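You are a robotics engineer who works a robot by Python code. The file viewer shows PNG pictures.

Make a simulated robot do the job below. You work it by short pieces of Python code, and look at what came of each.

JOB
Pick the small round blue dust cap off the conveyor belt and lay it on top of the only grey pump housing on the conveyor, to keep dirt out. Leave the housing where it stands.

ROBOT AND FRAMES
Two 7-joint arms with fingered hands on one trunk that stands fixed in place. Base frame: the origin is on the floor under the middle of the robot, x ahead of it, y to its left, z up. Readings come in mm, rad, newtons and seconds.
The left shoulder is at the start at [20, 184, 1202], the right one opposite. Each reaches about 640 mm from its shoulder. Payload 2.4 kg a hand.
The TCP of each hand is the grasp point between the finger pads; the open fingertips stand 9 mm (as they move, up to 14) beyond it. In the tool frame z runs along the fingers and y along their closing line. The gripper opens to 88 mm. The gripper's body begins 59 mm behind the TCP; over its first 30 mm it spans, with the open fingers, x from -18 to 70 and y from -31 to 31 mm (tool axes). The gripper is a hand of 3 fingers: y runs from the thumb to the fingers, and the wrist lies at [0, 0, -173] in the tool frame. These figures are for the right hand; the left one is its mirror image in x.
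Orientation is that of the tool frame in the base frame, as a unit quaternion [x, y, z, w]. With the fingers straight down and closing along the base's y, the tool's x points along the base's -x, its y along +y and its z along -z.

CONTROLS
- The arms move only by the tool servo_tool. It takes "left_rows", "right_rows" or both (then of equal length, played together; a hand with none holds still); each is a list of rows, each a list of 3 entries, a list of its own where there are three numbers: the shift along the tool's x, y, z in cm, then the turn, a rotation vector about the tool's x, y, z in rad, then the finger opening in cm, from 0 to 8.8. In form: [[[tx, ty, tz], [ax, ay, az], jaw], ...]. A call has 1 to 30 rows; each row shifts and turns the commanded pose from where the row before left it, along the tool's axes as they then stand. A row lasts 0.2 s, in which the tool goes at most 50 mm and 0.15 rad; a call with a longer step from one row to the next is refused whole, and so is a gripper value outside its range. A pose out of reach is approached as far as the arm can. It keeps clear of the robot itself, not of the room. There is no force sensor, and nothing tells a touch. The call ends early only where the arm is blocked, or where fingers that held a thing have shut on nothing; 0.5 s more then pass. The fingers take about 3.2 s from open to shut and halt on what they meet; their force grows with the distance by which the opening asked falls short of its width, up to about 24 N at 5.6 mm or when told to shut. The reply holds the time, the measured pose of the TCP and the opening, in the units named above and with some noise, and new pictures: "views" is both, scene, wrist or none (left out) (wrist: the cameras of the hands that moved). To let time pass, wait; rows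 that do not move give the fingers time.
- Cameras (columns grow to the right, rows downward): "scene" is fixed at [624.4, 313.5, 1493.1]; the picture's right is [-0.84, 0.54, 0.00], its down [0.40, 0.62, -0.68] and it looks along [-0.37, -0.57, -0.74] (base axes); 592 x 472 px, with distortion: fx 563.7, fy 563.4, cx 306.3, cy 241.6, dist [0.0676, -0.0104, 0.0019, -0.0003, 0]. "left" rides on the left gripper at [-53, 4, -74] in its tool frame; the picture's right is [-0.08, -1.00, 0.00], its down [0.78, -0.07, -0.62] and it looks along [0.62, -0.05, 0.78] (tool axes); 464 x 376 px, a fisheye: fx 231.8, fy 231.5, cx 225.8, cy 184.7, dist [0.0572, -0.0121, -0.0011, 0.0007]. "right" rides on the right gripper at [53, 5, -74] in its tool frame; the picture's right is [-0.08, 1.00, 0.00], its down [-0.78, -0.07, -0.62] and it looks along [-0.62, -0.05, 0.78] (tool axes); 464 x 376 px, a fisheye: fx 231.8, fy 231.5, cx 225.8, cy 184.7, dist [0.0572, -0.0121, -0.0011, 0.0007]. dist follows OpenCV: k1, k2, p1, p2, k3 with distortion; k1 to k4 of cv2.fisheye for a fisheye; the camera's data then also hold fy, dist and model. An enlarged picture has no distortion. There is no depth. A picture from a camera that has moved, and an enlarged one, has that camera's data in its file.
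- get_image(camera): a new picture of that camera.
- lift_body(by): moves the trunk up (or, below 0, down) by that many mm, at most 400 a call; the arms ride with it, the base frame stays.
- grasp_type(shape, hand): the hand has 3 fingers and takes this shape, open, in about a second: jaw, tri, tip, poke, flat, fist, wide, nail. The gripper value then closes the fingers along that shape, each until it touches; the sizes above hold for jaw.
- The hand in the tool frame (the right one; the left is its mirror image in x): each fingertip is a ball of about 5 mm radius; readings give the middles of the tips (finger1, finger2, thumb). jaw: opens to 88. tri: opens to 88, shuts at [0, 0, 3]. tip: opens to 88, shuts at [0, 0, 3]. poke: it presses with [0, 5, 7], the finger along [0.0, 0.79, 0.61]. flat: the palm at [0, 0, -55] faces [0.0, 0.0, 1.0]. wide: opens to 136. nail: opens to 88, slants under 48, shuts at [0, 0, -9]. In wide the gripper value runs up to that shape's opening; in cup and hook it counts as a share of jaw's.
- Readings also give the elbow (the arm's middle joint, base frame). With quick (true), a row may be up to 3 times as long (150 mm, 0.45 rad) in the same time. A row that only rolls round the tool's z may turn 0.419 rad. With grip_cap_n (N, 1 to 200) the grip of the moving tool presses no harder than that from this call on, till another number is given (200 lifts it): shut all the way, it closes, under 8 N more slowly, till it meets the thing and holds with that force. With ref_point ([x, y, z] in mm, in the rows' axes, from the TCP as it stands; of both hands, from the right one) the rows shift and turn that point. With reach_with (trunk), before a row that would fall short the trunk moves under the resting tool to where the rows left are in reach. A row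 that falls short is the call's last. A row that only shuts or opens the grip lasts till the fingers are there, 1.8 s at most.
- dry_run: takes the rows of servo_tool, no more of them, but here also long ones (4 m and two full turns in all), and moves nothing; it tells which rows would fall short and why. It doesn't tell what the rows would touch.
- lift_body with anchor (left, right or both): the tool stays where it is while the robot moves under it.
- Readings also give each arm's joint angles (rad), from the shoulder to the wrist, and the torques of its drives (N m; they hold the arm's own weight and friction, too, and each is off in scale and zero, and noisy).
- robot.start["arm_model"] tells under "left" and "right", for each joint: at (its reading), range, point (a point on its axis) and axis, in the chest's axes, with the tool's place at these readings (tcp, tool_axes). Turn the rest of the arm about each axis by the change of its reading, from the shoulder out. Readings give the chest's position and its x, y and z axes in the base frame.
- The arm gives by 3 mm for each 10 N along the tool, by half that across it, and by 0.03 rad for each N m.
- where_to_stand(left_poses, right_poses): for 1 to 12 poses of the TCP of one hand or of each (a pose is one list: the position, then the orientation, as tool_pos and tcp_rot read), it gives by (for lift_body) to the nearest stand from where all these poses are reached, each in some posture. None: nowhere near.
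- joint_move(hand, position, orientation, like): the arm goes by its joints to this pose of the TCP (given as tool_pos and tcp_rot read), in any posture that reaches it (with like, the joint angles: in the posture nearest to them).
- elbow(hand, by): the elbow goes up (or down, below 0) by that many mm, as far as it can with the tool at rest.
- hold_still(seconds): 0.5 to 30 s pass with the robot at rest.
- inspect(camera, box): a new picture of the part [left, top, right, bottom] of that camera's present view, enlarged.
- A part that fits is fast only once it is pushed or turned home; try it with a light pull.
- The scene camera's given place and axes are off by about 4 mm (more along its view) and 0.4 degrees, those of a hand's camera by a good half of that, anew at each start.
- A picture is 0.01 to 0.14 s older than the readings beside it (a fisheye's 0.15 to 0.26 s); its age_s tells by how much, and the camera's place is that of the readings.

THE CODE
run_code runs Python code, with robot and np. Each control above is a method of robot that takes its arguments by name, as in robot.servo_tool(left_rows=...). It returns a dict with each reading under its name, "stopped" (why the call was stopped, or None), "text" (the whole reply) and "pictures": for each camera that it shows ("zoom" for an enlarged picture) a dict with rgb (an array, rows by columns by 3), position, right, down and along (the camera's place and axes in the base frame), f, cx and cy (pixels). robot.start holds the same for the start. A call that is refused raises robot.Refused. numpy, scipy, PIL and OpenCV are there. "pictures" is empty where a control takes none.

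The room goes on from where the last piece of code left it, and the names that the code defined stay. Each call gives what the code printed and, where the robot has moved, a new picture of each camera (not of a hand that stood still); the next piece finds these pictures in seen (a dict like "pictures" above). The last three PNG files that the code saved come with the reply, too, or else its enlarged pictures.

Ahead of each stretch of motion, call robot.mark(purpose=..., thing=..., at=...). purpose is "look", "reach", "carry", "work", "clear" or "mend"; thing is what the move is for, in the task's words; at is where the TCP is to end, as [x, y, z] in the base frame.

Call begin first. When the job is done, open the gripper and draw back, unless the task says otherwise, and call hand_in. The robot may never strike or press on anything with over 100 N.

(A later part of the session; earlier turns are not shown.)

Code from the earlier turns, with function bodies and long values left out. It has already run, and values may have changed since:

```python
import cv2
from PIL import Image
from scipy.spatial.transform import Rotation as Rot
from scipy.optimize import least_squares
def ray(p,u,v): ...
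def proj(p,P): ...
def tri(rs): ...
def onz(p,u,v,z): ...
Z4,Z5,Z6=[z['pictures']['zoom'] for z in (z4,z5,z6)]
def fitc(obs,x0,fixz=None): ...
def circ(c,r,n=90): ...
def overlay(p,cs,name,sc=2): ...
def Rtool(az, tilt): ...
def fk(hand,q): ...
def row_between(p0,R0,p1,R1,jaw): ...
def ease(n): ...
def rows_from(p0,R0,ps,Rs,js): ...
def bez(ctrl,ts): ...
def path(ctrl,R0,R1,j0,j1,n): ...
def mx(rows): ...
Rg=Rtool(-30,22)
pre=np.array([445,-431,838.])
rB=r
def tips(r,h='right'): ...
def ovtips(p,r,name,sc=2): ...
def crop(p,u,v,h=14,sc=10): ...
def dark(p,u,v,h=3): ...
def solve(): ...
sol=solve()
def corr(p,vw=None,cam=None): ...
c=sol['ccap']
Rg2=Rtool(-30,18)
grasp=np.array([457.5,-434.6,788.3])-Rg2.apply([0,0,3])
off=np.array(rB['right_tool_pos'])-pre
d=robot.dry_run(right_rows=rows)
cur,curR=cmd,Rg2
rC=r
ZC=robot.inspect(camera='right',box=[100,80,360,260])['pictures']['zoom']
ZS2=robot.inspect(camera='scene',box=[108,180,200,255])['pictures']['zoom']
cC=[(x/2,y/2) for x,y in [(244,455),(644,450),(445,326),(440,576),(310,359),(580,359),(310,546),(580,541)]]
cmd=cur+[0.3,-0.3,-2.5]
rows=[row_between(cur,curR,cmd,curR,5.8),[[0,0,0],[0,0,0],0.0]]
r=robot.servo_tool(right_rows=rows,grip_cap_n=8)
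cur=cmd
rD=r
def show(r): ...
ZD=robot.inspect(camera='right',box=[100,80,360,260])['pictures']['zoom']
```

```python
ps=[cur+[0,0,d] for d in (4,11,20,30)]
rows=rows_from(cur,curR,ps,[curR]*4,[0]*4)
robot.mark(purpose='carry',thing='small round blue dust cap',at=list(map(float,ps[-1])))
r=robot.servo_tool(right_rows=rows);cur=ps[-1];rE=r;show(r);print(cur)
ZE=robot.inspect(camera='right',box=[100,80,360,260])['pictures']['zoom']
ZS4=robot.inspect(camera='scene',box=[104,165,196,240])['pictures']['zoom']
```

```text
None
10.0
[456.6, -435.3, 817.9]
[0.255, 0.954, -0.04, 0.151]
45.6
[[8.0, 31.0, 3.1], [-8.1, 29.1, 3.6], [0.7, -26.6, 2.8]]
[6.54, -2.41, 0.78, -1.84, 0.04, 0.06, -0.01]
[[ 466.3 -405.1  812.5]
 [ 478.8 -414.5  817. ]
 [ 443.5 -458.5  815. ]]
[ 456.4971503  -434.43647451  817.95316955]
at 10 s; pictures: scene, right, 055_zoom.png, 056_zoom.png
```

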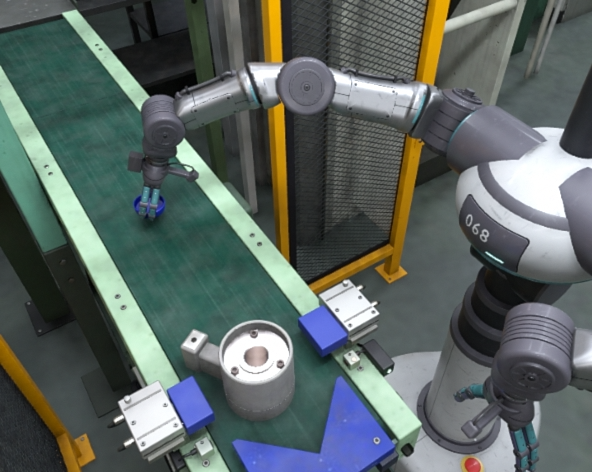

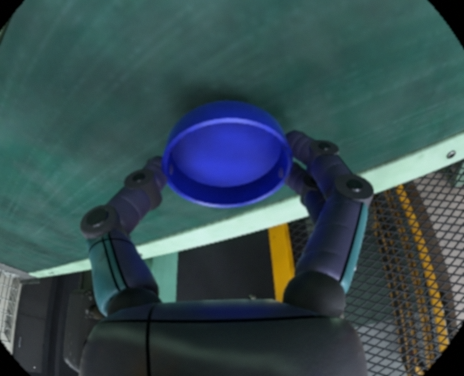

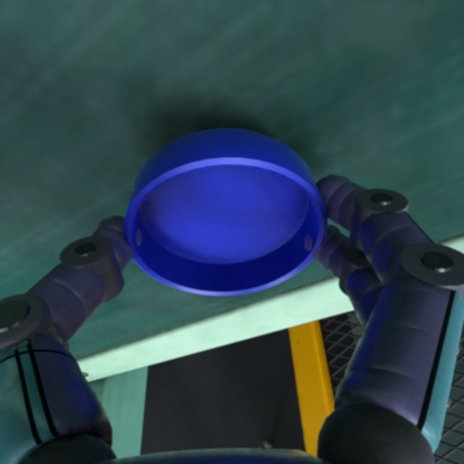

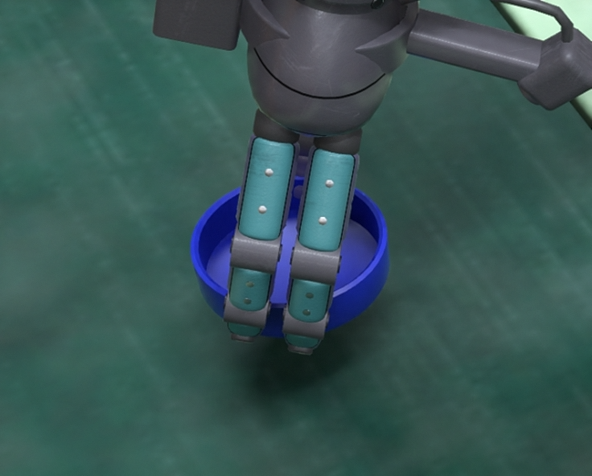

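```python
def capmodel(x,n=180):
    Rm=Rot.from_rotvec(np.radians([x[3],x[4],0]))
    top=Rm.apply(circ([0,0,0],25.93,n))+x[:3];bot=Rm.apply(circ([0,0,-12],24.9,n))+x[:3]
    return top,bot,Rm
def bluemask(p):
    im=cv2.GaussianBlur(p['rgb'].astype(np.float32),(0,0),0.8)
    m=((im[...,2]>1.75*im[...,1]+4)&(im[...,2]>2.1*im[...,0]))|((im[...,2]>140)&(im[...,2]>1.4*im[...,1]))
    m=cv2.morphologyEx(m.astype(np.uint8),cv2.MORPH_OPEN,np.ones((3,3),np.uint8))
    n,lab,st,_=cv2.connectedComponentsWithStats(m);return lab==(1+np.argmax(st[1:,4]))
def fitcap(p,x0,near=(),name=None):
    m=bluemask(p);vv,uu=np.nonzero(m);P=np.stack([uu,vv],1)
    a=np.linspace(0,2*np.pi,48,endpoint=False);D=np.stack([np.cos(a),np.sin(a)],0);h=(P@D).max(0)
    def res(x):
        t,b,_=capmodel(x,720);U=proj(p,np.r_[t,b]);out=list((U@D).max(0)-h)
        Ut=U[:720].astype(np.float32)
        for q in near:
            i=np.argmin(np.linalg.norm(U[:719]-q,axis=1));tn=U[(i+1)%719]-U[(i-1)%719];tn/=np.linalg.norm(tn);w=q-U[i]
            out.append(2*(tn[0]*w[1]-tn[1]*w[0]))
        return out
    o=least_squares(res,x0,loss='soft_l1',diff_step=None)
    if name:
        im=cv2.resize(p['rgb'].copy(),None,fx=2,fy=2,interpolation=cv2.INTER_CUBIC);t,b,_=capmodel(o.x,90)
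        for u,v in proj(p,np.r_[t,b]): cv2.circle(im,(int(round(u*2+.5)),int(round(v*2+.5))),1,(255,0,0),-1)
        Image.fromarray(im).save(name)
    return o.x,np.std(o.fun)
for nm,Z,rr_,near,z0 in (('C',ZC,rC,[(222.5,163)],791),('D',ZD,rD,[(233,164)],791),('E',ZE,rE,[(227,157)],820)):
    x,e=fitcap(corr(Z,cam='right'),[457,-434,z0,0.1,0.1],near,'f'+nm+'.png' if nm!='D' else None)
    Rt=Rot.from_quat(rr_['right_tcp_rot'])
    print(nm,np.round(x,1),round(e,2),'tool',np.round(Rt.inv().apply(x[:3]-rr_['right_tool_pos']),1),np.round(Rt.inv().apply(capmodel(x)[2].apply([0,0,1])),3))
xE=x
p=corr(ZS4,'S');im=cv2.resize(p['rgb'].copy(),None,fx=2,fy=2,interpolation=cv2.INTER_CUBIC);t,b,_=capmodel(xE,90)
for u,v in proj(p,np.r_[t,b]): cv2.circle(im,(int(round(u*2+.5)),int(round(v*2+.5))),1,(255,0,0),-1)
Image.fromarray(im).save('fS.png')
Z5c=corr(Z5,'S')
for z in (859,861,863,865):
    print(z,'boss',fitc([(Z5c,[(186,268),(395,255),(290,349),(230,333),(350,330),(200,303),(383,298)])],[470,-44,24],z),
      'bore',fitc([(Z5c,[(218,262),(361,255),(290,196),(290,320),(240,214),(340,213),(241,303),(340,301)])],[470,-44,15],z),
      'floor',fitc([(Z5c,[(300,110),(200,133),(140,185),(112,250),(400,143),(455,200)])],[470,-44,43],z))
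```

```text
C [ 456.7 -435.3  790.5   -0.3    0.3] 0.49 tool [-0.8  0.2  2.2] [-0.31   0.009 -0.951]
D [ 454.9 -426.7  798.2    8.2   -0. ] 4.77 tool [ 1.9  5.  -8.6] [-0.374 -0.114 -0.921]
E [ 456.3 -430.5  820.8   -0.8   -2.2] 2.06 tool [ 1.6  4.  -3.6] [-0.27  -0.007 -0.963]
859 boss (array([463.2, -45.9,  23.8]), np.float64(0.22)) bore (array([463.7, -45.9,  16.3]), np.float64(0.26)) floor (array([464.5, -45.6,  40.6]), np.float64(0.39))
861 boss (array([463.7, -44.8,  23.7]), np.float64(0.21)) bore (array([464.2, -44.8,  16.2]), np.float64(0.26)) floor (array([465. , -44.5,  40.5]), np.float64(0.38))
863 boss (array([464.2, -43.6,  23.6]), np.float64(0.21)) bore (array([464.7, -43.6,  16.2]), np.float64(0.26)) floor (array([465.5, -43.3,  40.4]), np.float64(0.38))
865 boss (array([464.7, -42.5,  23.6]), np.float64(0.21)) bore (array([465.2, -42.5,  16.1]), np.float64(0.26)) floor (array([466. , -42.2,  40.2]), np.float64(0.38))
at 10 s; pictures: fC.png, fE.png, fS.png
```

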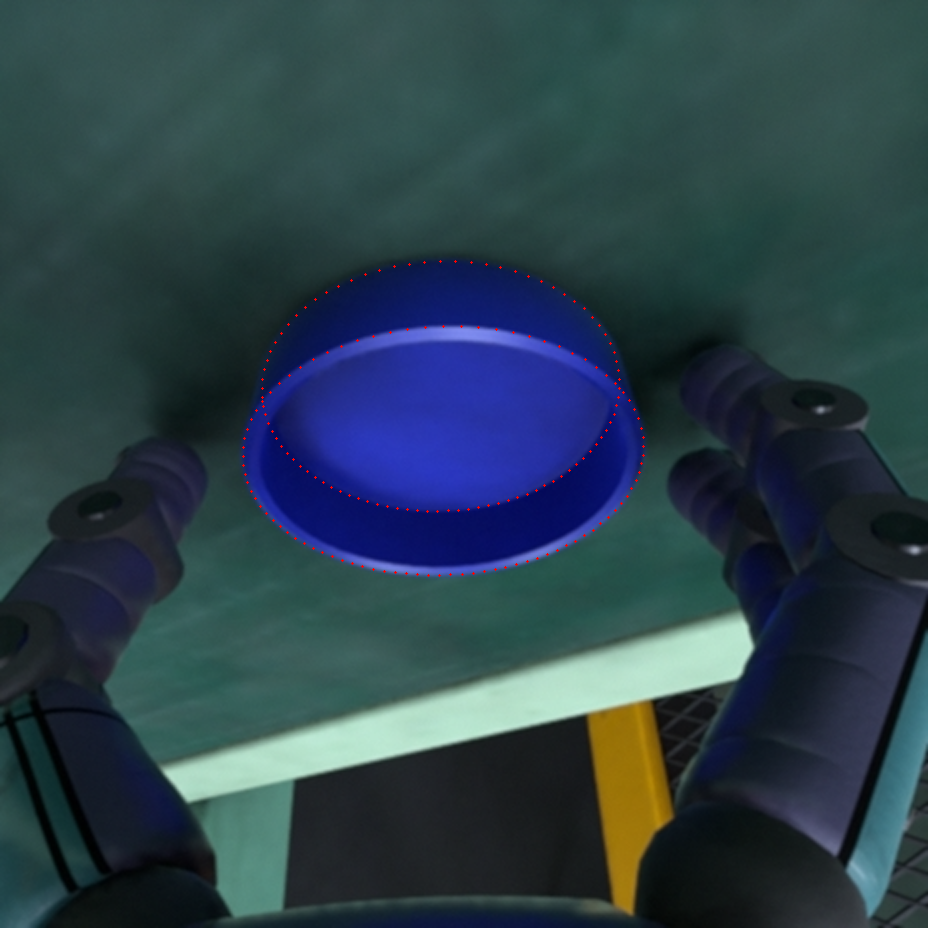

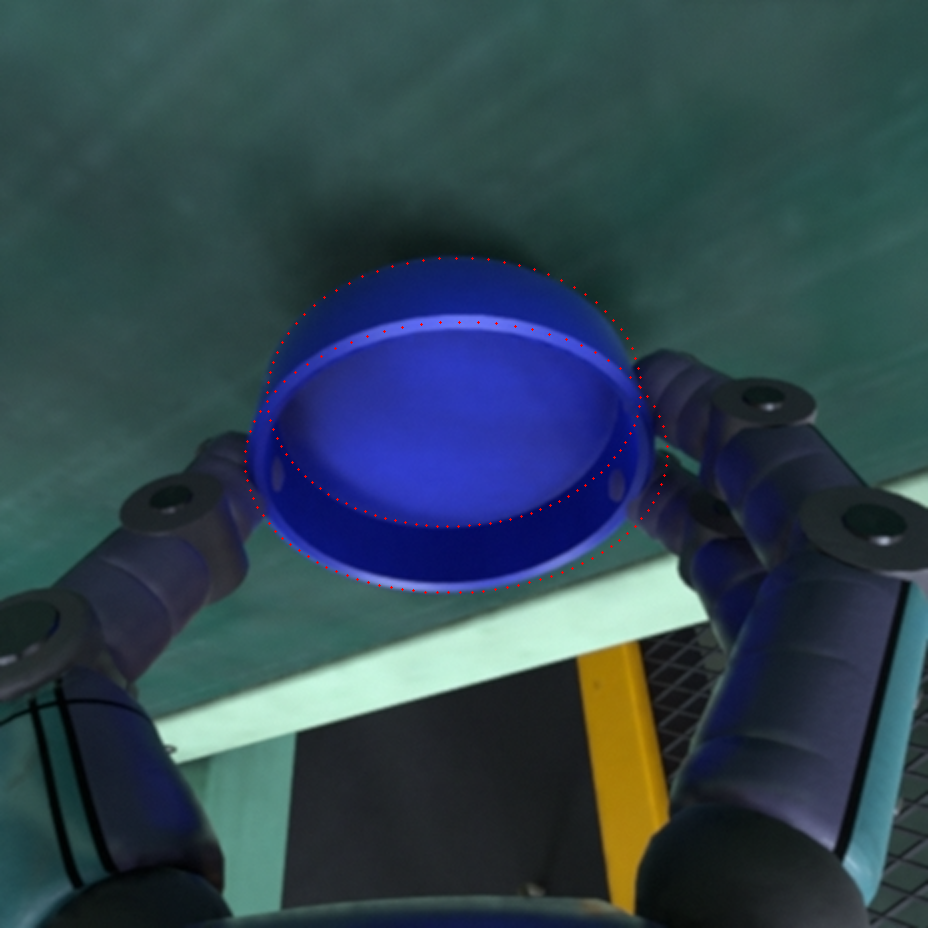

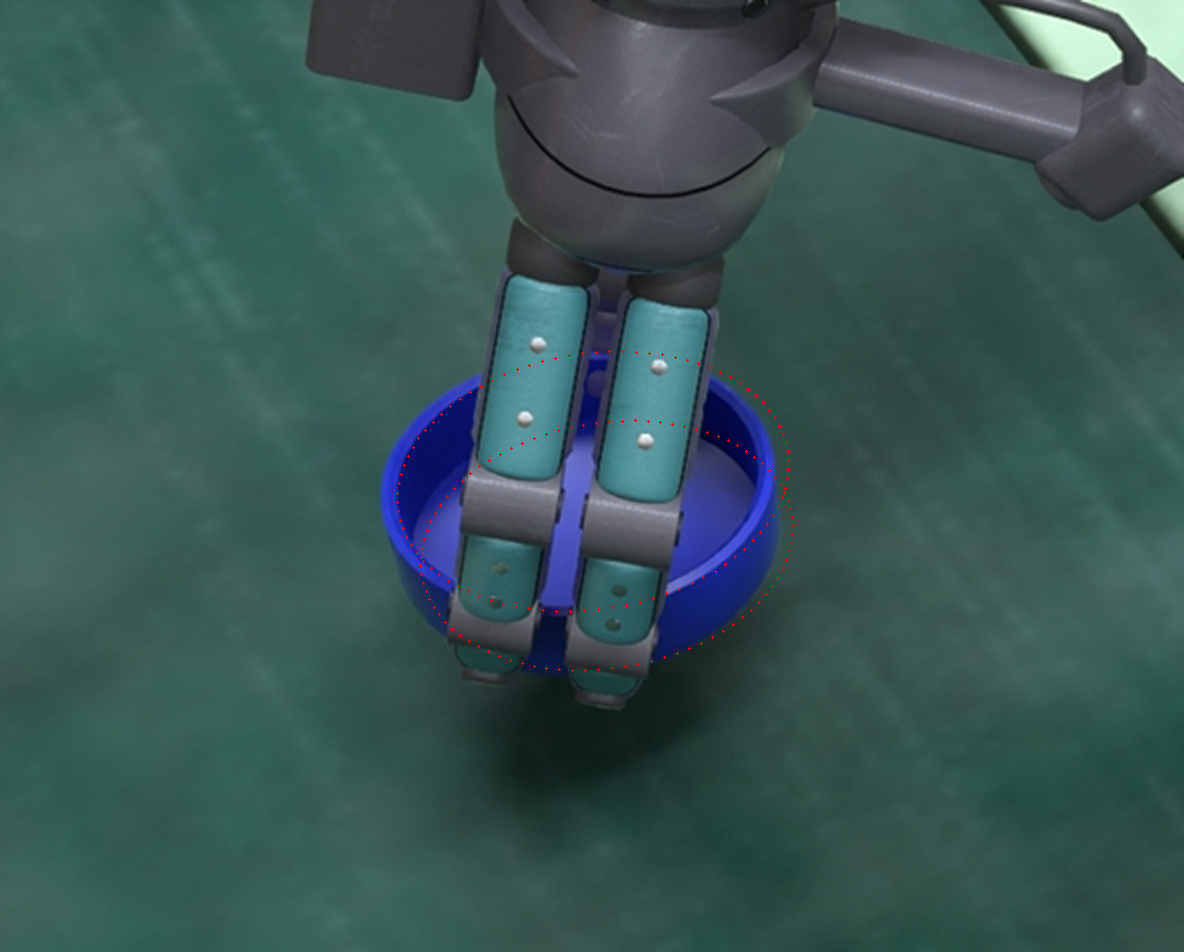

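```python
def drawcap(p,x,name,extra=()):
    im=cv2.resize(p['rgb'].copy(),None,fx=2,fy=2,interpolation=cv2.INTER_CUBIC);t,b,_=capmodel(x,90)
    for u,v in proj(p,np.r_[t,b]): cv2.circle(im,(int(round(u*2+.5)),int(round(v*2+.5))),1,(255,0,0),-1)
    for c_,r_ in extra:
        for u,v in proj(p,circ(c_,r_)): cv2.circle(im,(int(round(u*2+.5)),int(round(v*2+.5))),1,(0,255,0),-1)
    Image.fromarray(im).save(name)
def fitcap2(p,x0,near,lr,name=None):
    m=bluemask(p);m[:,:int(lr[0])]=0;m[:,int(lr[1])+1:]=0
    vv,uu=np.nonzero(m);P=np.stack([uu,vv],1)
    a=np.radians(np.r_[np.linspace(60,125,10),np.linspace(220,315,14)]);D=np.stack([np.cos(a),np.sin(a)],0);h=(P@D).max(0)
    def res(x):
        t,b,_=capmodel(x,720);U=proj(p,np.r_[t,b]);out=list((U@D).max(0)-h)+[3*(U[:,0].min()-lr[0]),3*(U[:,0].max()-lr[1])]
        for q in near:
            i=np.argmin(np.linalg.norm(U[:719]-q,axis=1));tn=U[(i+1)%719]-U[(i-1)%719];tn/=np.linalg.norm(tn);w=q-U[i]
            out.append(3*(tn[0]*w[1]-tn[1]*w[0]))
        return out
    o=least_squares(res,x0,loss='soft_l1')
    if name: drawcap(p,o.x,name)
    return o.x,np.std(o.fun)
xE,e=fitcap2(corr(ZE,cam='right'),[457,-434,818,0.1,0.1],[(227,157)],(124.5,327.5),'fE.png')
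Rt=Rot.from_quat(rE['right_tcp_rot'])
cap_t=Rt.inv().apply(xE[:3]-rE['right_tool_pos']);n_t=Rt.inv().apply(capmodel(xE)[2].apply([0,0,1]))
print(np.round(xE,1),e,cap_t,n_t,np.degrees(np.arcsin(n_t[:2])))
drawcap(corr(ZS4,'S'),xE,'fS.png')
```

```text
[ 457.8 -431.8  818.4   -3.9   -3.2] 0.4098237140025375 [ 0.46737761  3.66351247 -0.72330933] [-0.22891399  0.03230028 -0.97291062] [-13.23314216   1.85099163]
at 10 s; pictures: fE.png, fS.png
```

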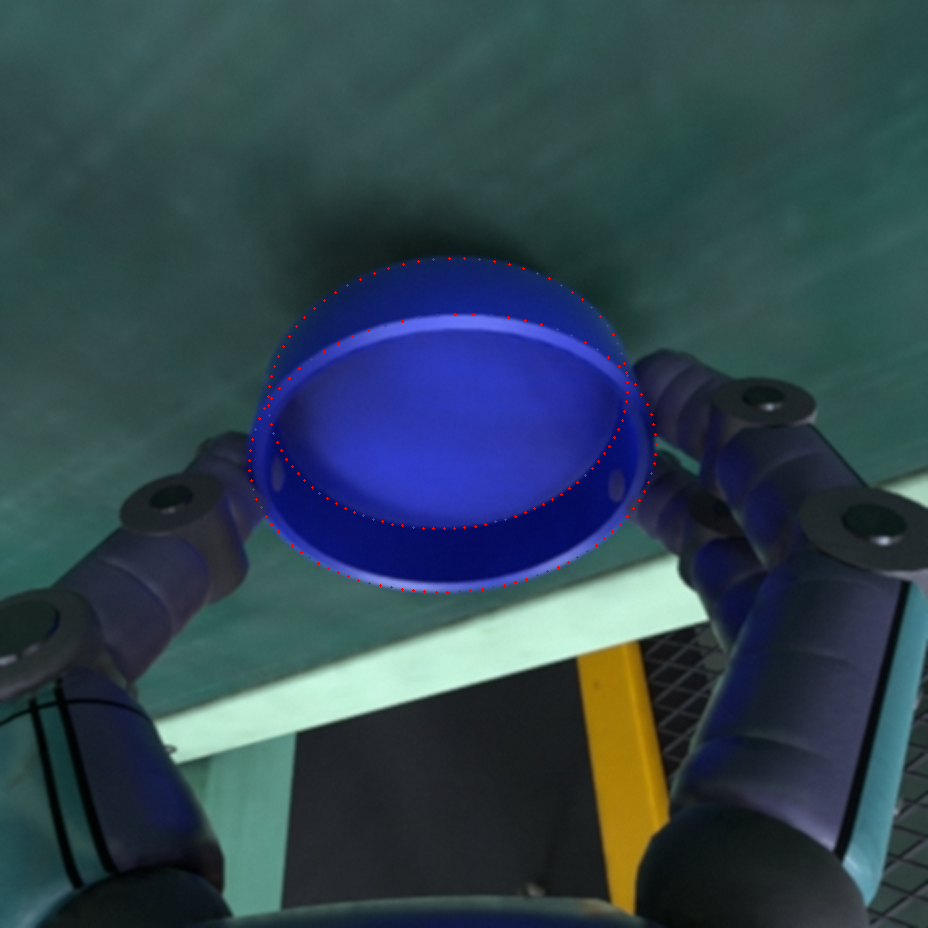

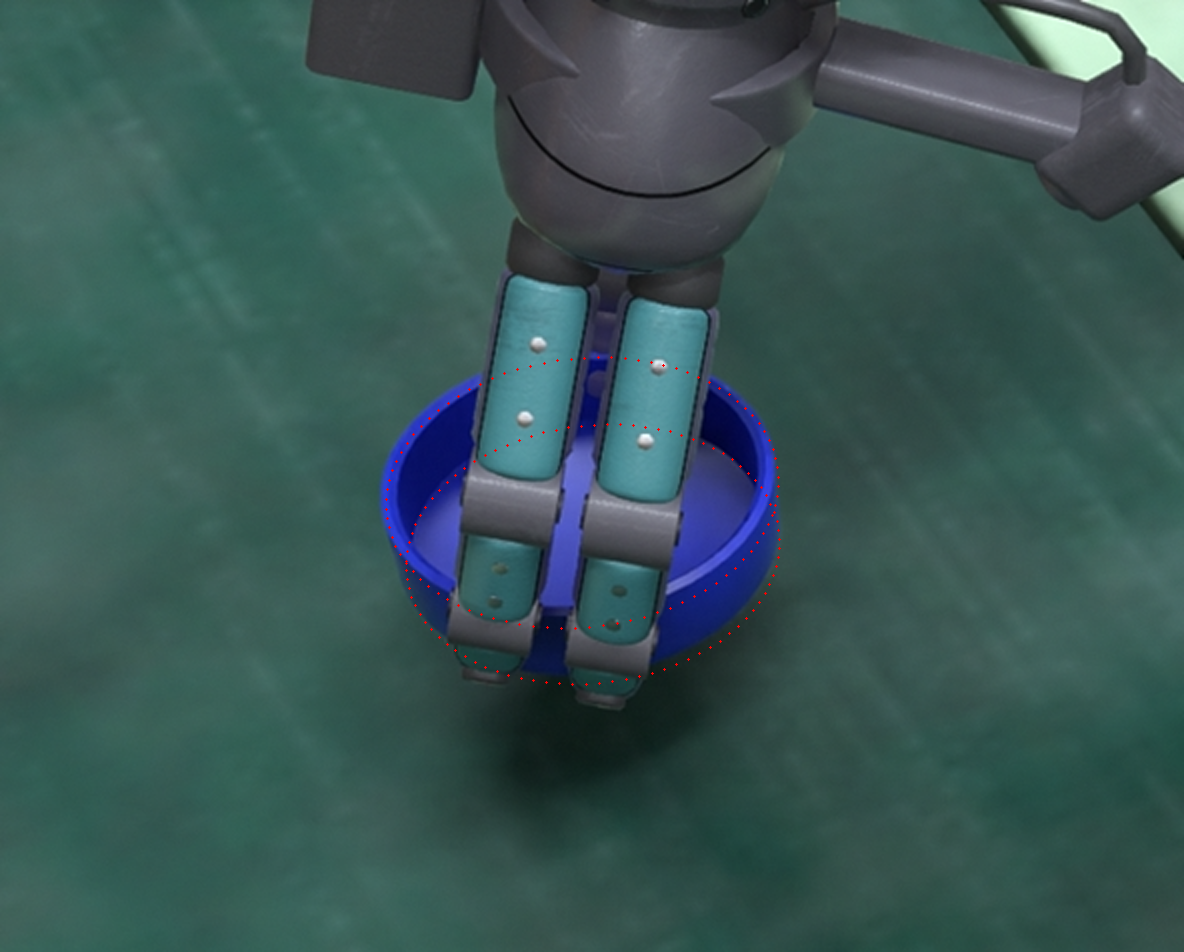

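```python
Rp=Rtool(-4,13.3)
cap_t=np.array([0.5,3.3,-0.7])
place=np.array([464.8,-43.2,876.0])-Rp.apply(cap_t)
hover=place+[0,0,34]
rows=path([cur,[452,-415,905],[455,-190,945],hover+[0,-20,14],hover],curR,Rp,None,0.0,18)
print(place,mx(rows))
d=robot.dry_run(right_rows=rows+[row_between(hover,Rp,place,Rp,0)]);print(d['text'])
assert d['text'].startswith('every row')
robot.mark(purpose='carry',thing='small round blue dust cap',at=list(map(float,hover)))
r=robot.servo_tool(right_rows=rows);cur,curR=hover,Rp;rF=r;show(r);print(cur,Rp.as_quat())
```

```text
[465.21585031 -46.53713735 875.43379966] (np.float64(3.1124753364181523), np.float64(0.03383303558223784))
every row is in reach
right fingertips at the last pose, as now bent (base frame): [[459.0, -16.0, 871.0], [474.0, -18.0, 875.0], [463.0, -74.0, 874.0]]
None
14.1
[464.0, -46.6, 911.1]
[0.032, 0.993, -0.003, 0.114]
45.9
[[8.0, 31.0, 3.1], [-8.1, 29.1, 3.6], [0.7, -26.6, 2.8]]
[6.78, 0.98, 0.41, -1.71, 0.02, 0.17, 0.06]
[[458.9 -15.2 906.3]
 [474.6 -18.1 909.5]
 [462.2 -73.1 908.2]]
[465.21585031 -46.53713735 909.43379966] [ 0.0346647   0.99266701 -0.0040415   0.11573344]
at 14 s; pictures: scene, right
```

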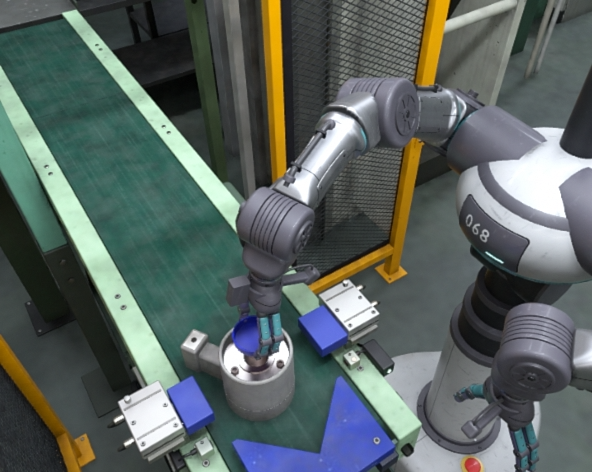

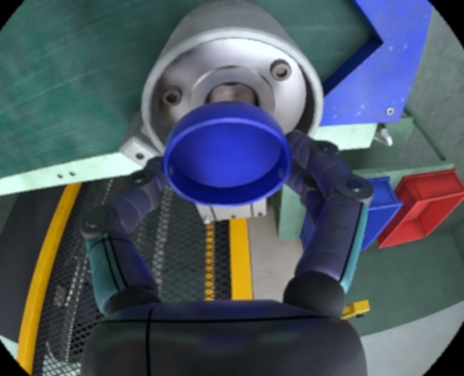

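```python
ZG=robot.inspect(camera='right',box=[100,80,360,260])['pictures']['zoom']
ZH=robot.inspect(camera='right',box=[130,10,335,200])['pictures']['zoom']
ZS5=robot.inspect(camera='scene',box=[208,302,308,392])['pictures']['zoom']
Rt=Rot.from_quat(rF['right_tcp_rot']);xF=np.r_[Rt.apply(cap_t)+rF['right_tool_pos'],0,0];print(xF)
H=np.array([464.8,-43.2])
ex=[([*H,875.55],46.96),([*H,864],23.6),([*H,864],16.2)]+[(sol['p'+b],4.8) for b in('b1','b2','b3')]
drawcap(corr(ZG,cam='right'),xF,'g1.png');drawcap(corr(ZH,cam='right'),xF,'g2.png',ex);drawcap(corr(ZS5,'S'),xF,'g3.png',ex)
```

```text
[463.56764512 -43.26610864 911.67292031   0.           0.        ]
at 14 s; pictures: g1.png, g2.png, g3.png
```

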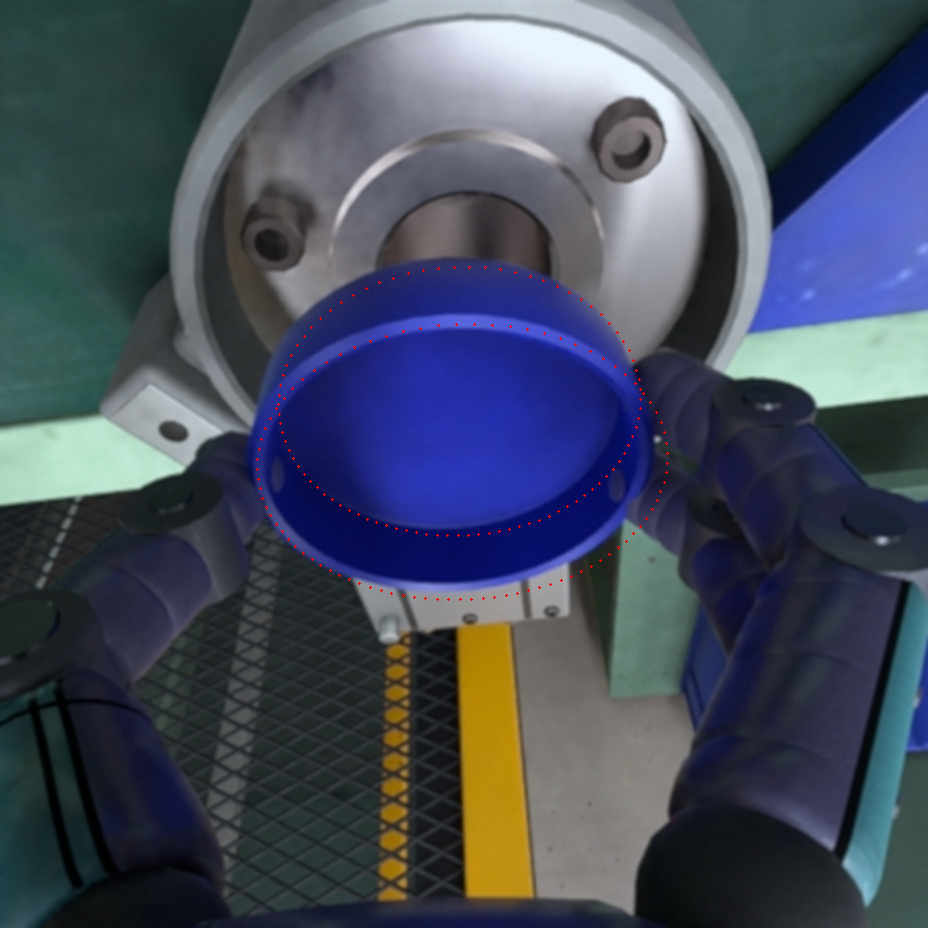

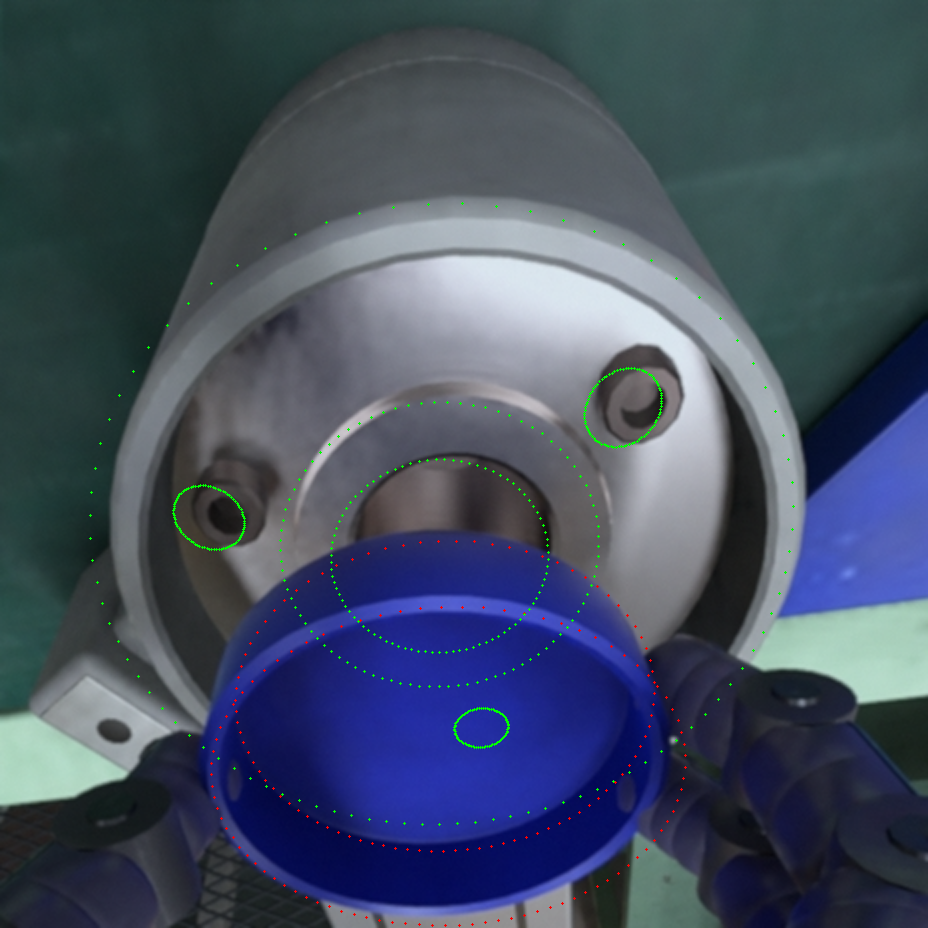

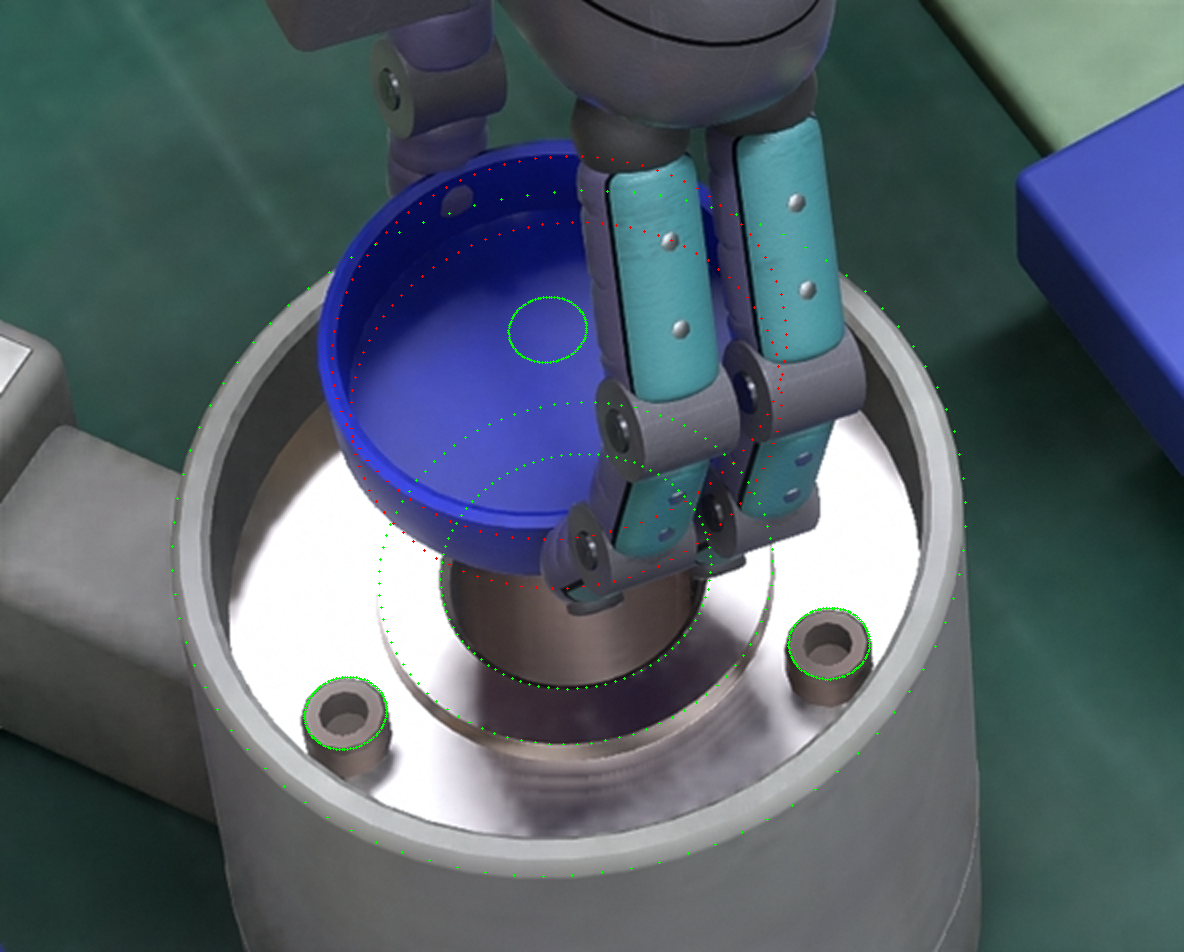

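```python
Hc=corr(ZH,cam='right');Gc=corr(ZG,cam='right');Ec=corr(ZE,cam='right')
def Mx(p): return np.stack([p['right'],p['down'],p['along']],1)
cap_cam=np.linalg.solve(Mx(Ec),xE[:3]-Ec['position']);n_cam=np.linalg.solve(Mx(Ec),capmodel(xE)[2].apply([0,0,1]))
capW=Gc['position']+Mx(Gc)@cap_cam;print('cap by hand cam',capW,np.degrees(Mx(Gc)@n_cam)[:2])
h2=lambda l:[((x-.5)/2,(y-.5)/2) for x,y in l]
rimH=h2([(111,515),(805,490),(465,197),(140,400),(775,385),(135,635),(780,605)])
bossH=h2([(296,520),(612,530),(455,397),(345,438),(565,440)])
for z in (874,875,876,877): print(z,'rim',fitc([(Hc,rimH)],[464,-43,47],z))
for z in (862,863,864,865): print(z,'boss',fitc([(Hc,bossH)],[464,-43,24],z))
print('bolt dist',np.linalg.norm(sol['pb1']-sol['pb3']))
for z in (864,865,866,867):
    a,b=[onz(Hc,u,v,z) for u,v in h2([(226,516),(641,404)])];print(z,np.linalg.norm(a-b),a-sol['pb1'],b-sol['pb3'])
Sc=corr(ZS5,'S')
capS=h2([(318,350),(556,140),(540,527),(380,207),(385,480),(460,160),(450,516)])
for z in (910,911,912,913): print(z,'cap by scene',fitc([(Sc,capS)],[464,-43,26],z))
print('bolt mean',(sol['pb1']+sol['pb2']+sol['pb3'])/3)
```

```text
cap by hand cam [463.16647817 -44.22022006 910.3419829 ] [0.34887111 1.94660146]
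874 rim (array([465. , -41.2,  46.7]), np.float64(0.23))
875 rim (array([464.3, -41.1,  46.2]), np.float64(0.23))
876 rim (array([463.6, -41.1,  45.7]), np.float64(0.22))
877 rim (array([462.8, -41. ,  45.2]), np.float64(0.22))
862 boss (array([465.8, -41.3,  23.9]), np.float64(0.16))
863 boss (array([465.2, -41.3,  23.7]), np.float64(0.16))
864 boss (array([464.5, -41.3,  23.5]), np.float64(0.16))
865 boss (array([463.9, -41.2,  23.3]), np.float64(0.15))
bolt dist 57.001427301871246
864 57.772161105969374 [ 0.95320403  1.88834855 -1.70861426] [ 0.57946256  2.62196343 -1.70617282]
865 57.23409767610994 [ 0.41884883  2.21976905 -0.70861426] [ 0.10648507  2.41883269 -0.70617282]
866 56.6960342462505 [-0.11550637  2.55118955  0.29138574] [-0.36649243  2.21570195  0.29382718]
867 56.15797081639106 [-0.64986157  2.88261006  1.29138574] [-0.83946993  2.01257121  1.29382718]
910 cap by scene (array([463.4, -46.6,  26.4]), np.float64(0.13))
911 cap by scene (array([463.7, -46. ,  26.4]), np.float64(0.13))
912 cap by scene (array([463.9, -45.4,  26.3]), np.float64(0.13))
913 cap by scene (array([464.2, -44.8,  26.3]), np.float64(0.13))
bolt mean [464.60519068 -43.70018012 865.7101251 ]
at 14 s; pictures: none, as the robot has not moved
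```

```python
tgt=cur+[1.5,2.8,-30]
rows=path([cur,cur+[1.5,2.8,-8],tgt+[0,0,10],tgt],curR,curR,None,0.0,6)
robot.mark(purpose='carry',thing='small round blue dust cap',at=list(map(float,tgt)))
r=robot.servo_tool(right_rows=rows);cur=tgt;rG=r;show(r);print(cur)
ZG2=robot.inspect(camera='right',box=[100,80,360,260])['pictures']['zoom']
ZH2=robot.inspect(camera='right',box=[90,40,370,260])['pictures']['zoom']
ZS6=robot.inspect(camera='scene',box=[208,302,308,392])['pictures']['zoom']
Gc=corr(ZG2,cam='right');capW=Gc['position']+Mx(Gc)@cap_cam;print(capW)
xG=np.r_[capW,0,0]
drawcap(Gc,xG,'g1.png');drawcap(corr(ZH2,cam='right'),xG,'g2.png',[([465,-41.3,874],46.7)]);drawcap(corr(ZS6,'S'),np.r_[464.6,-43.5,880.5,0,0],'g3.png')
```

```text
None
15.6
[465.9, -42.9, 880.5]
[0.033, 0.993, -0.002, 0.114]
45.9
[[8.0, 31.0, 3.1], [-8.1, 29.1, 3.6], [0.7, -26.6, 2.8]]
[6.99, 0.8, 0.41, -1.58, -0.01, 0.13, 0.04]
[[460.9 -11.5 875.8]
 [476.5 -14.4 878.9]
 [464.1 -69.4 877.5]]
[466.71585031 -43.73713735 879.43379966]
[465.51920906 -41.07093788 879.08427455]
at 16 s; pictures: scene, right, g1.png, g2.png, g3.png
```

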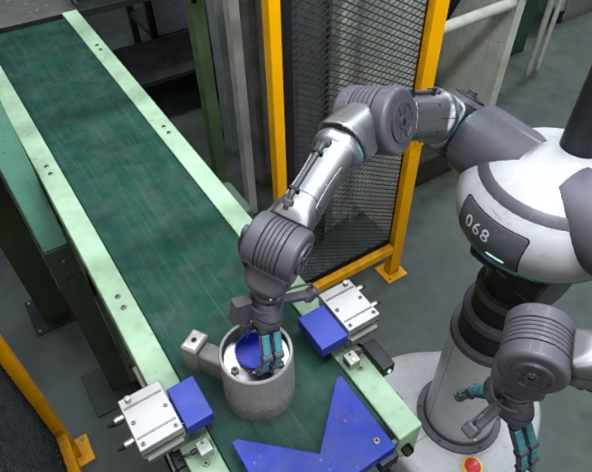

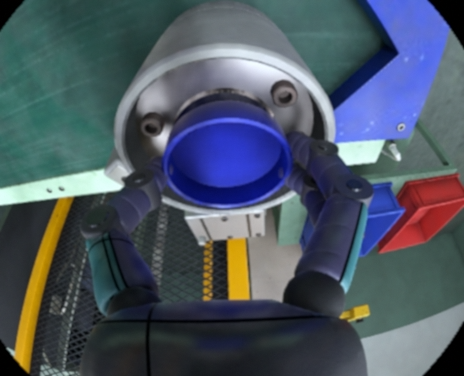

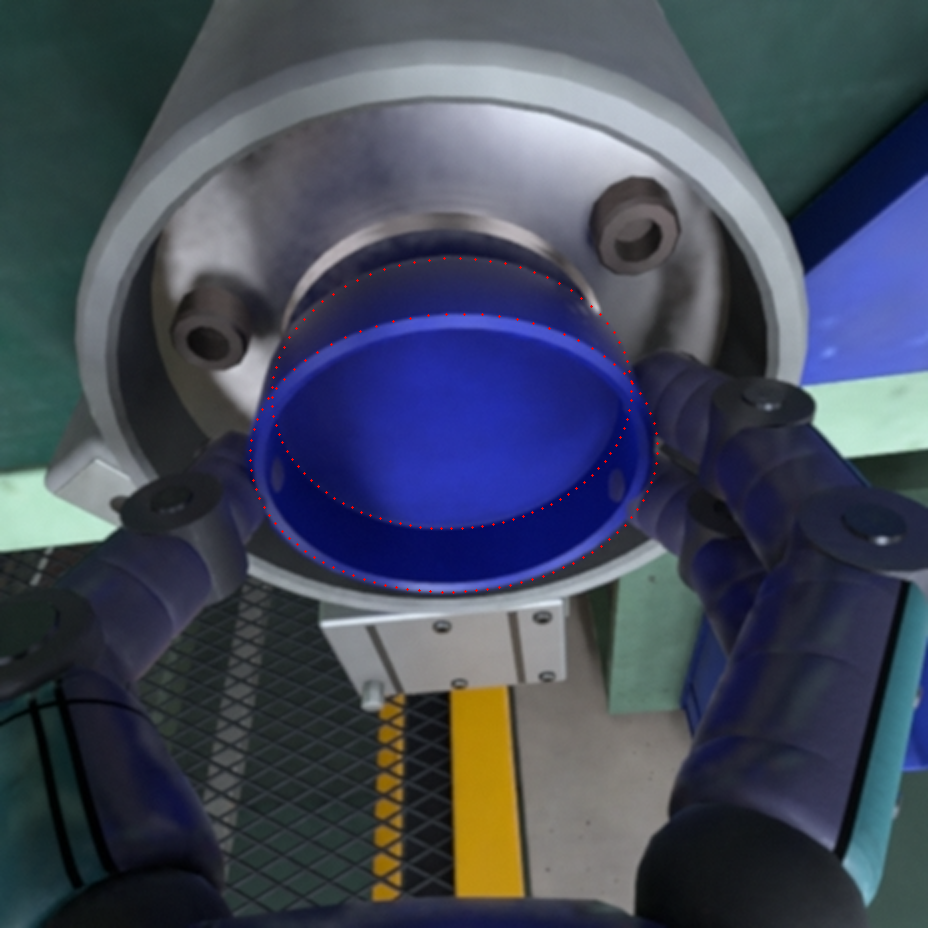

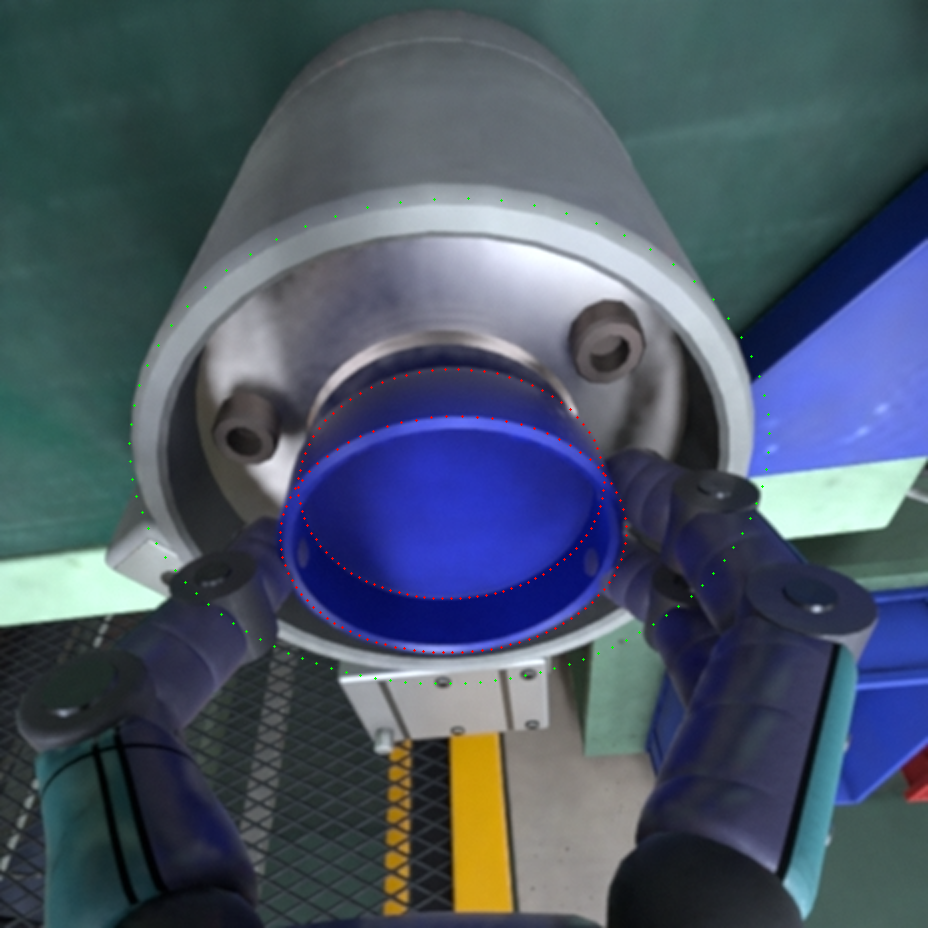

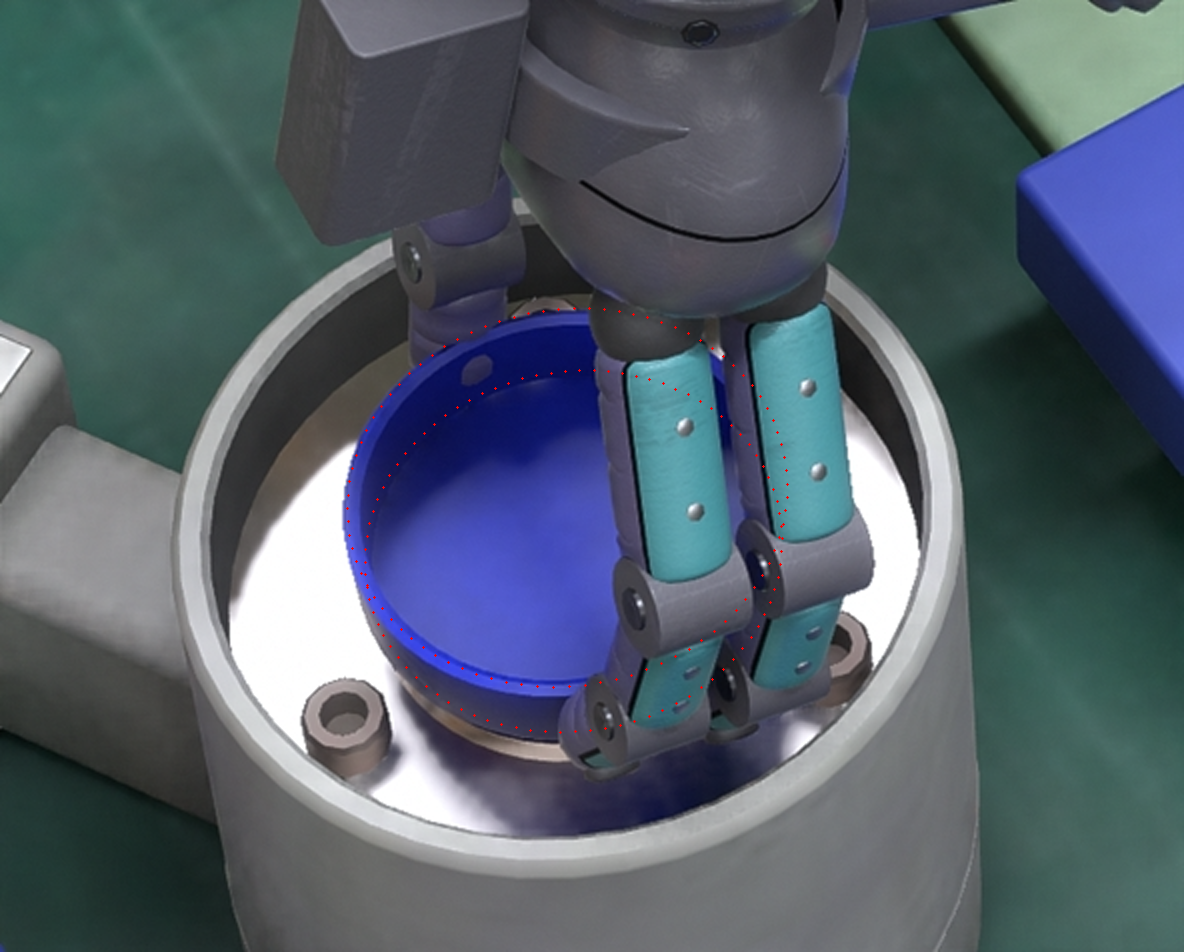

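```python
print(capW)
rimG=h2([(76,335),(807,320),(455,39),(440,613),(104,215),(775,205),(300,590),(600,583)])
bossG=h2([(450,229),(350,258),(298,315),(540,255),(595,313)])
for z in (872,873,874,875): print(z,'rim',fitc([(Gc,rimG)],[464,-43,47],z))
for z in (861,862,863,864): print(z,'boss',fitc([(Gc,bossG)],[464,-43,24],z))
for z in (863,864,865,866):
    a,b=[onz(Gc,u,v,z) for u,v in h2([(208,341),(638,239)])];print(z,np.linalg.norm(a-b),(a-sol['pb1']+b-sol['pb3'])/2+[464.6,-43.7,0])
capS=h2([(344,520),(575,311),(550,696),(400,380),(410,650),(480,332),(470,684)])
for z in (879,880,881): print(z,'cap by scene',fitc([(corr(ZS6,'S'),capS)],[464,-43,26],z))
```

```text
[465.51920906 -41.07093788 879.08427455]
872 rim (array([463.4, -41.9,  45.8]), np.float64(0.21))
873 rim (array([462.5, -41.8,  45.1]), np.float64(0.21))
874 rim (array([461.5, -41.6,  44.4]), np.float64(0.21))
875 rim (array([460.5, -41.5,  43.7]), np.float64(0.2))
861 boss (array([462.8, -41.3,  22.2]), np.float64(0.09))
862 boss (array([461.9, -41.2,  21.9]), np.float64(0.09))
863 boss (array([461.1, -41.1,  21.6]), np.float64(0.09))
864 boss (array([460.3, -41. ,  21.4]), np.float64(0.09))
863 55.80944649159248 [463.67386702 -41.82788521  -2.70739354]
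864 55.086272221392356 [463.02616414 -41.69352605  -1.70739354]
865 54.363097951192245 [462.37846127 -41.5591669   -0.70739354]
866 53.63992368099213 [461.73075839 -41.42480775   0.29260646]
879 cap by scene (array([464.8, -43.6,  26.4]), np.float64(0.17))
880 cap by scene (array([465. , -43. ,  26.4]), np.float64(0.17))
881 cap by scene (array([465.3, -42.4,  26.3]), np.float64(0.17))
at 16 s; pictures: none, as the robot has not moved
```

```python
r=robot.hold_still(seconds=0.5);show(r);rG=r
ZG3=robot.inspect(camera='right',box=[100,80,360,260])['pictures']['zoom']
ZS7=robot.inspect(camera='scene',box=[208,302,308,392])['pictures']['zoom']
Gc=corr(ZG3,cam='right');capW=Gc['position']+Mx(Gc)@cap_cam;print(capW,ZG3['age_s'],ZG2['age_s'])
drawcap(Gc,np.r_[capW,0,0],'g1.png');drawcap(corr(ZS7,'S'),np.r_[464.6,-43.5,879,0,0],'g3.png')
```

```text
None
16.1
[465.9, -42.7, 880.6]
[0.033, 0.993, -0.002, 0.114]
45.9
[[8.0, 31.0, 3.1], [-8.1, 29.1, 3.6], [0.7, -26.6, 2.8]]
[7.21, 1.19, 0.49, -1.77, 0.0, 0.08, 0.02]
[[460.9 -11.3 875.9]
 [476.5 -14.2 879. ]
 [464.1 -69.2 877.6]]
[465.51814701 -40.92636734 879.08480557] 0.233 0.257
at 16 s; pictures: scene, g1.png, g3.png
```

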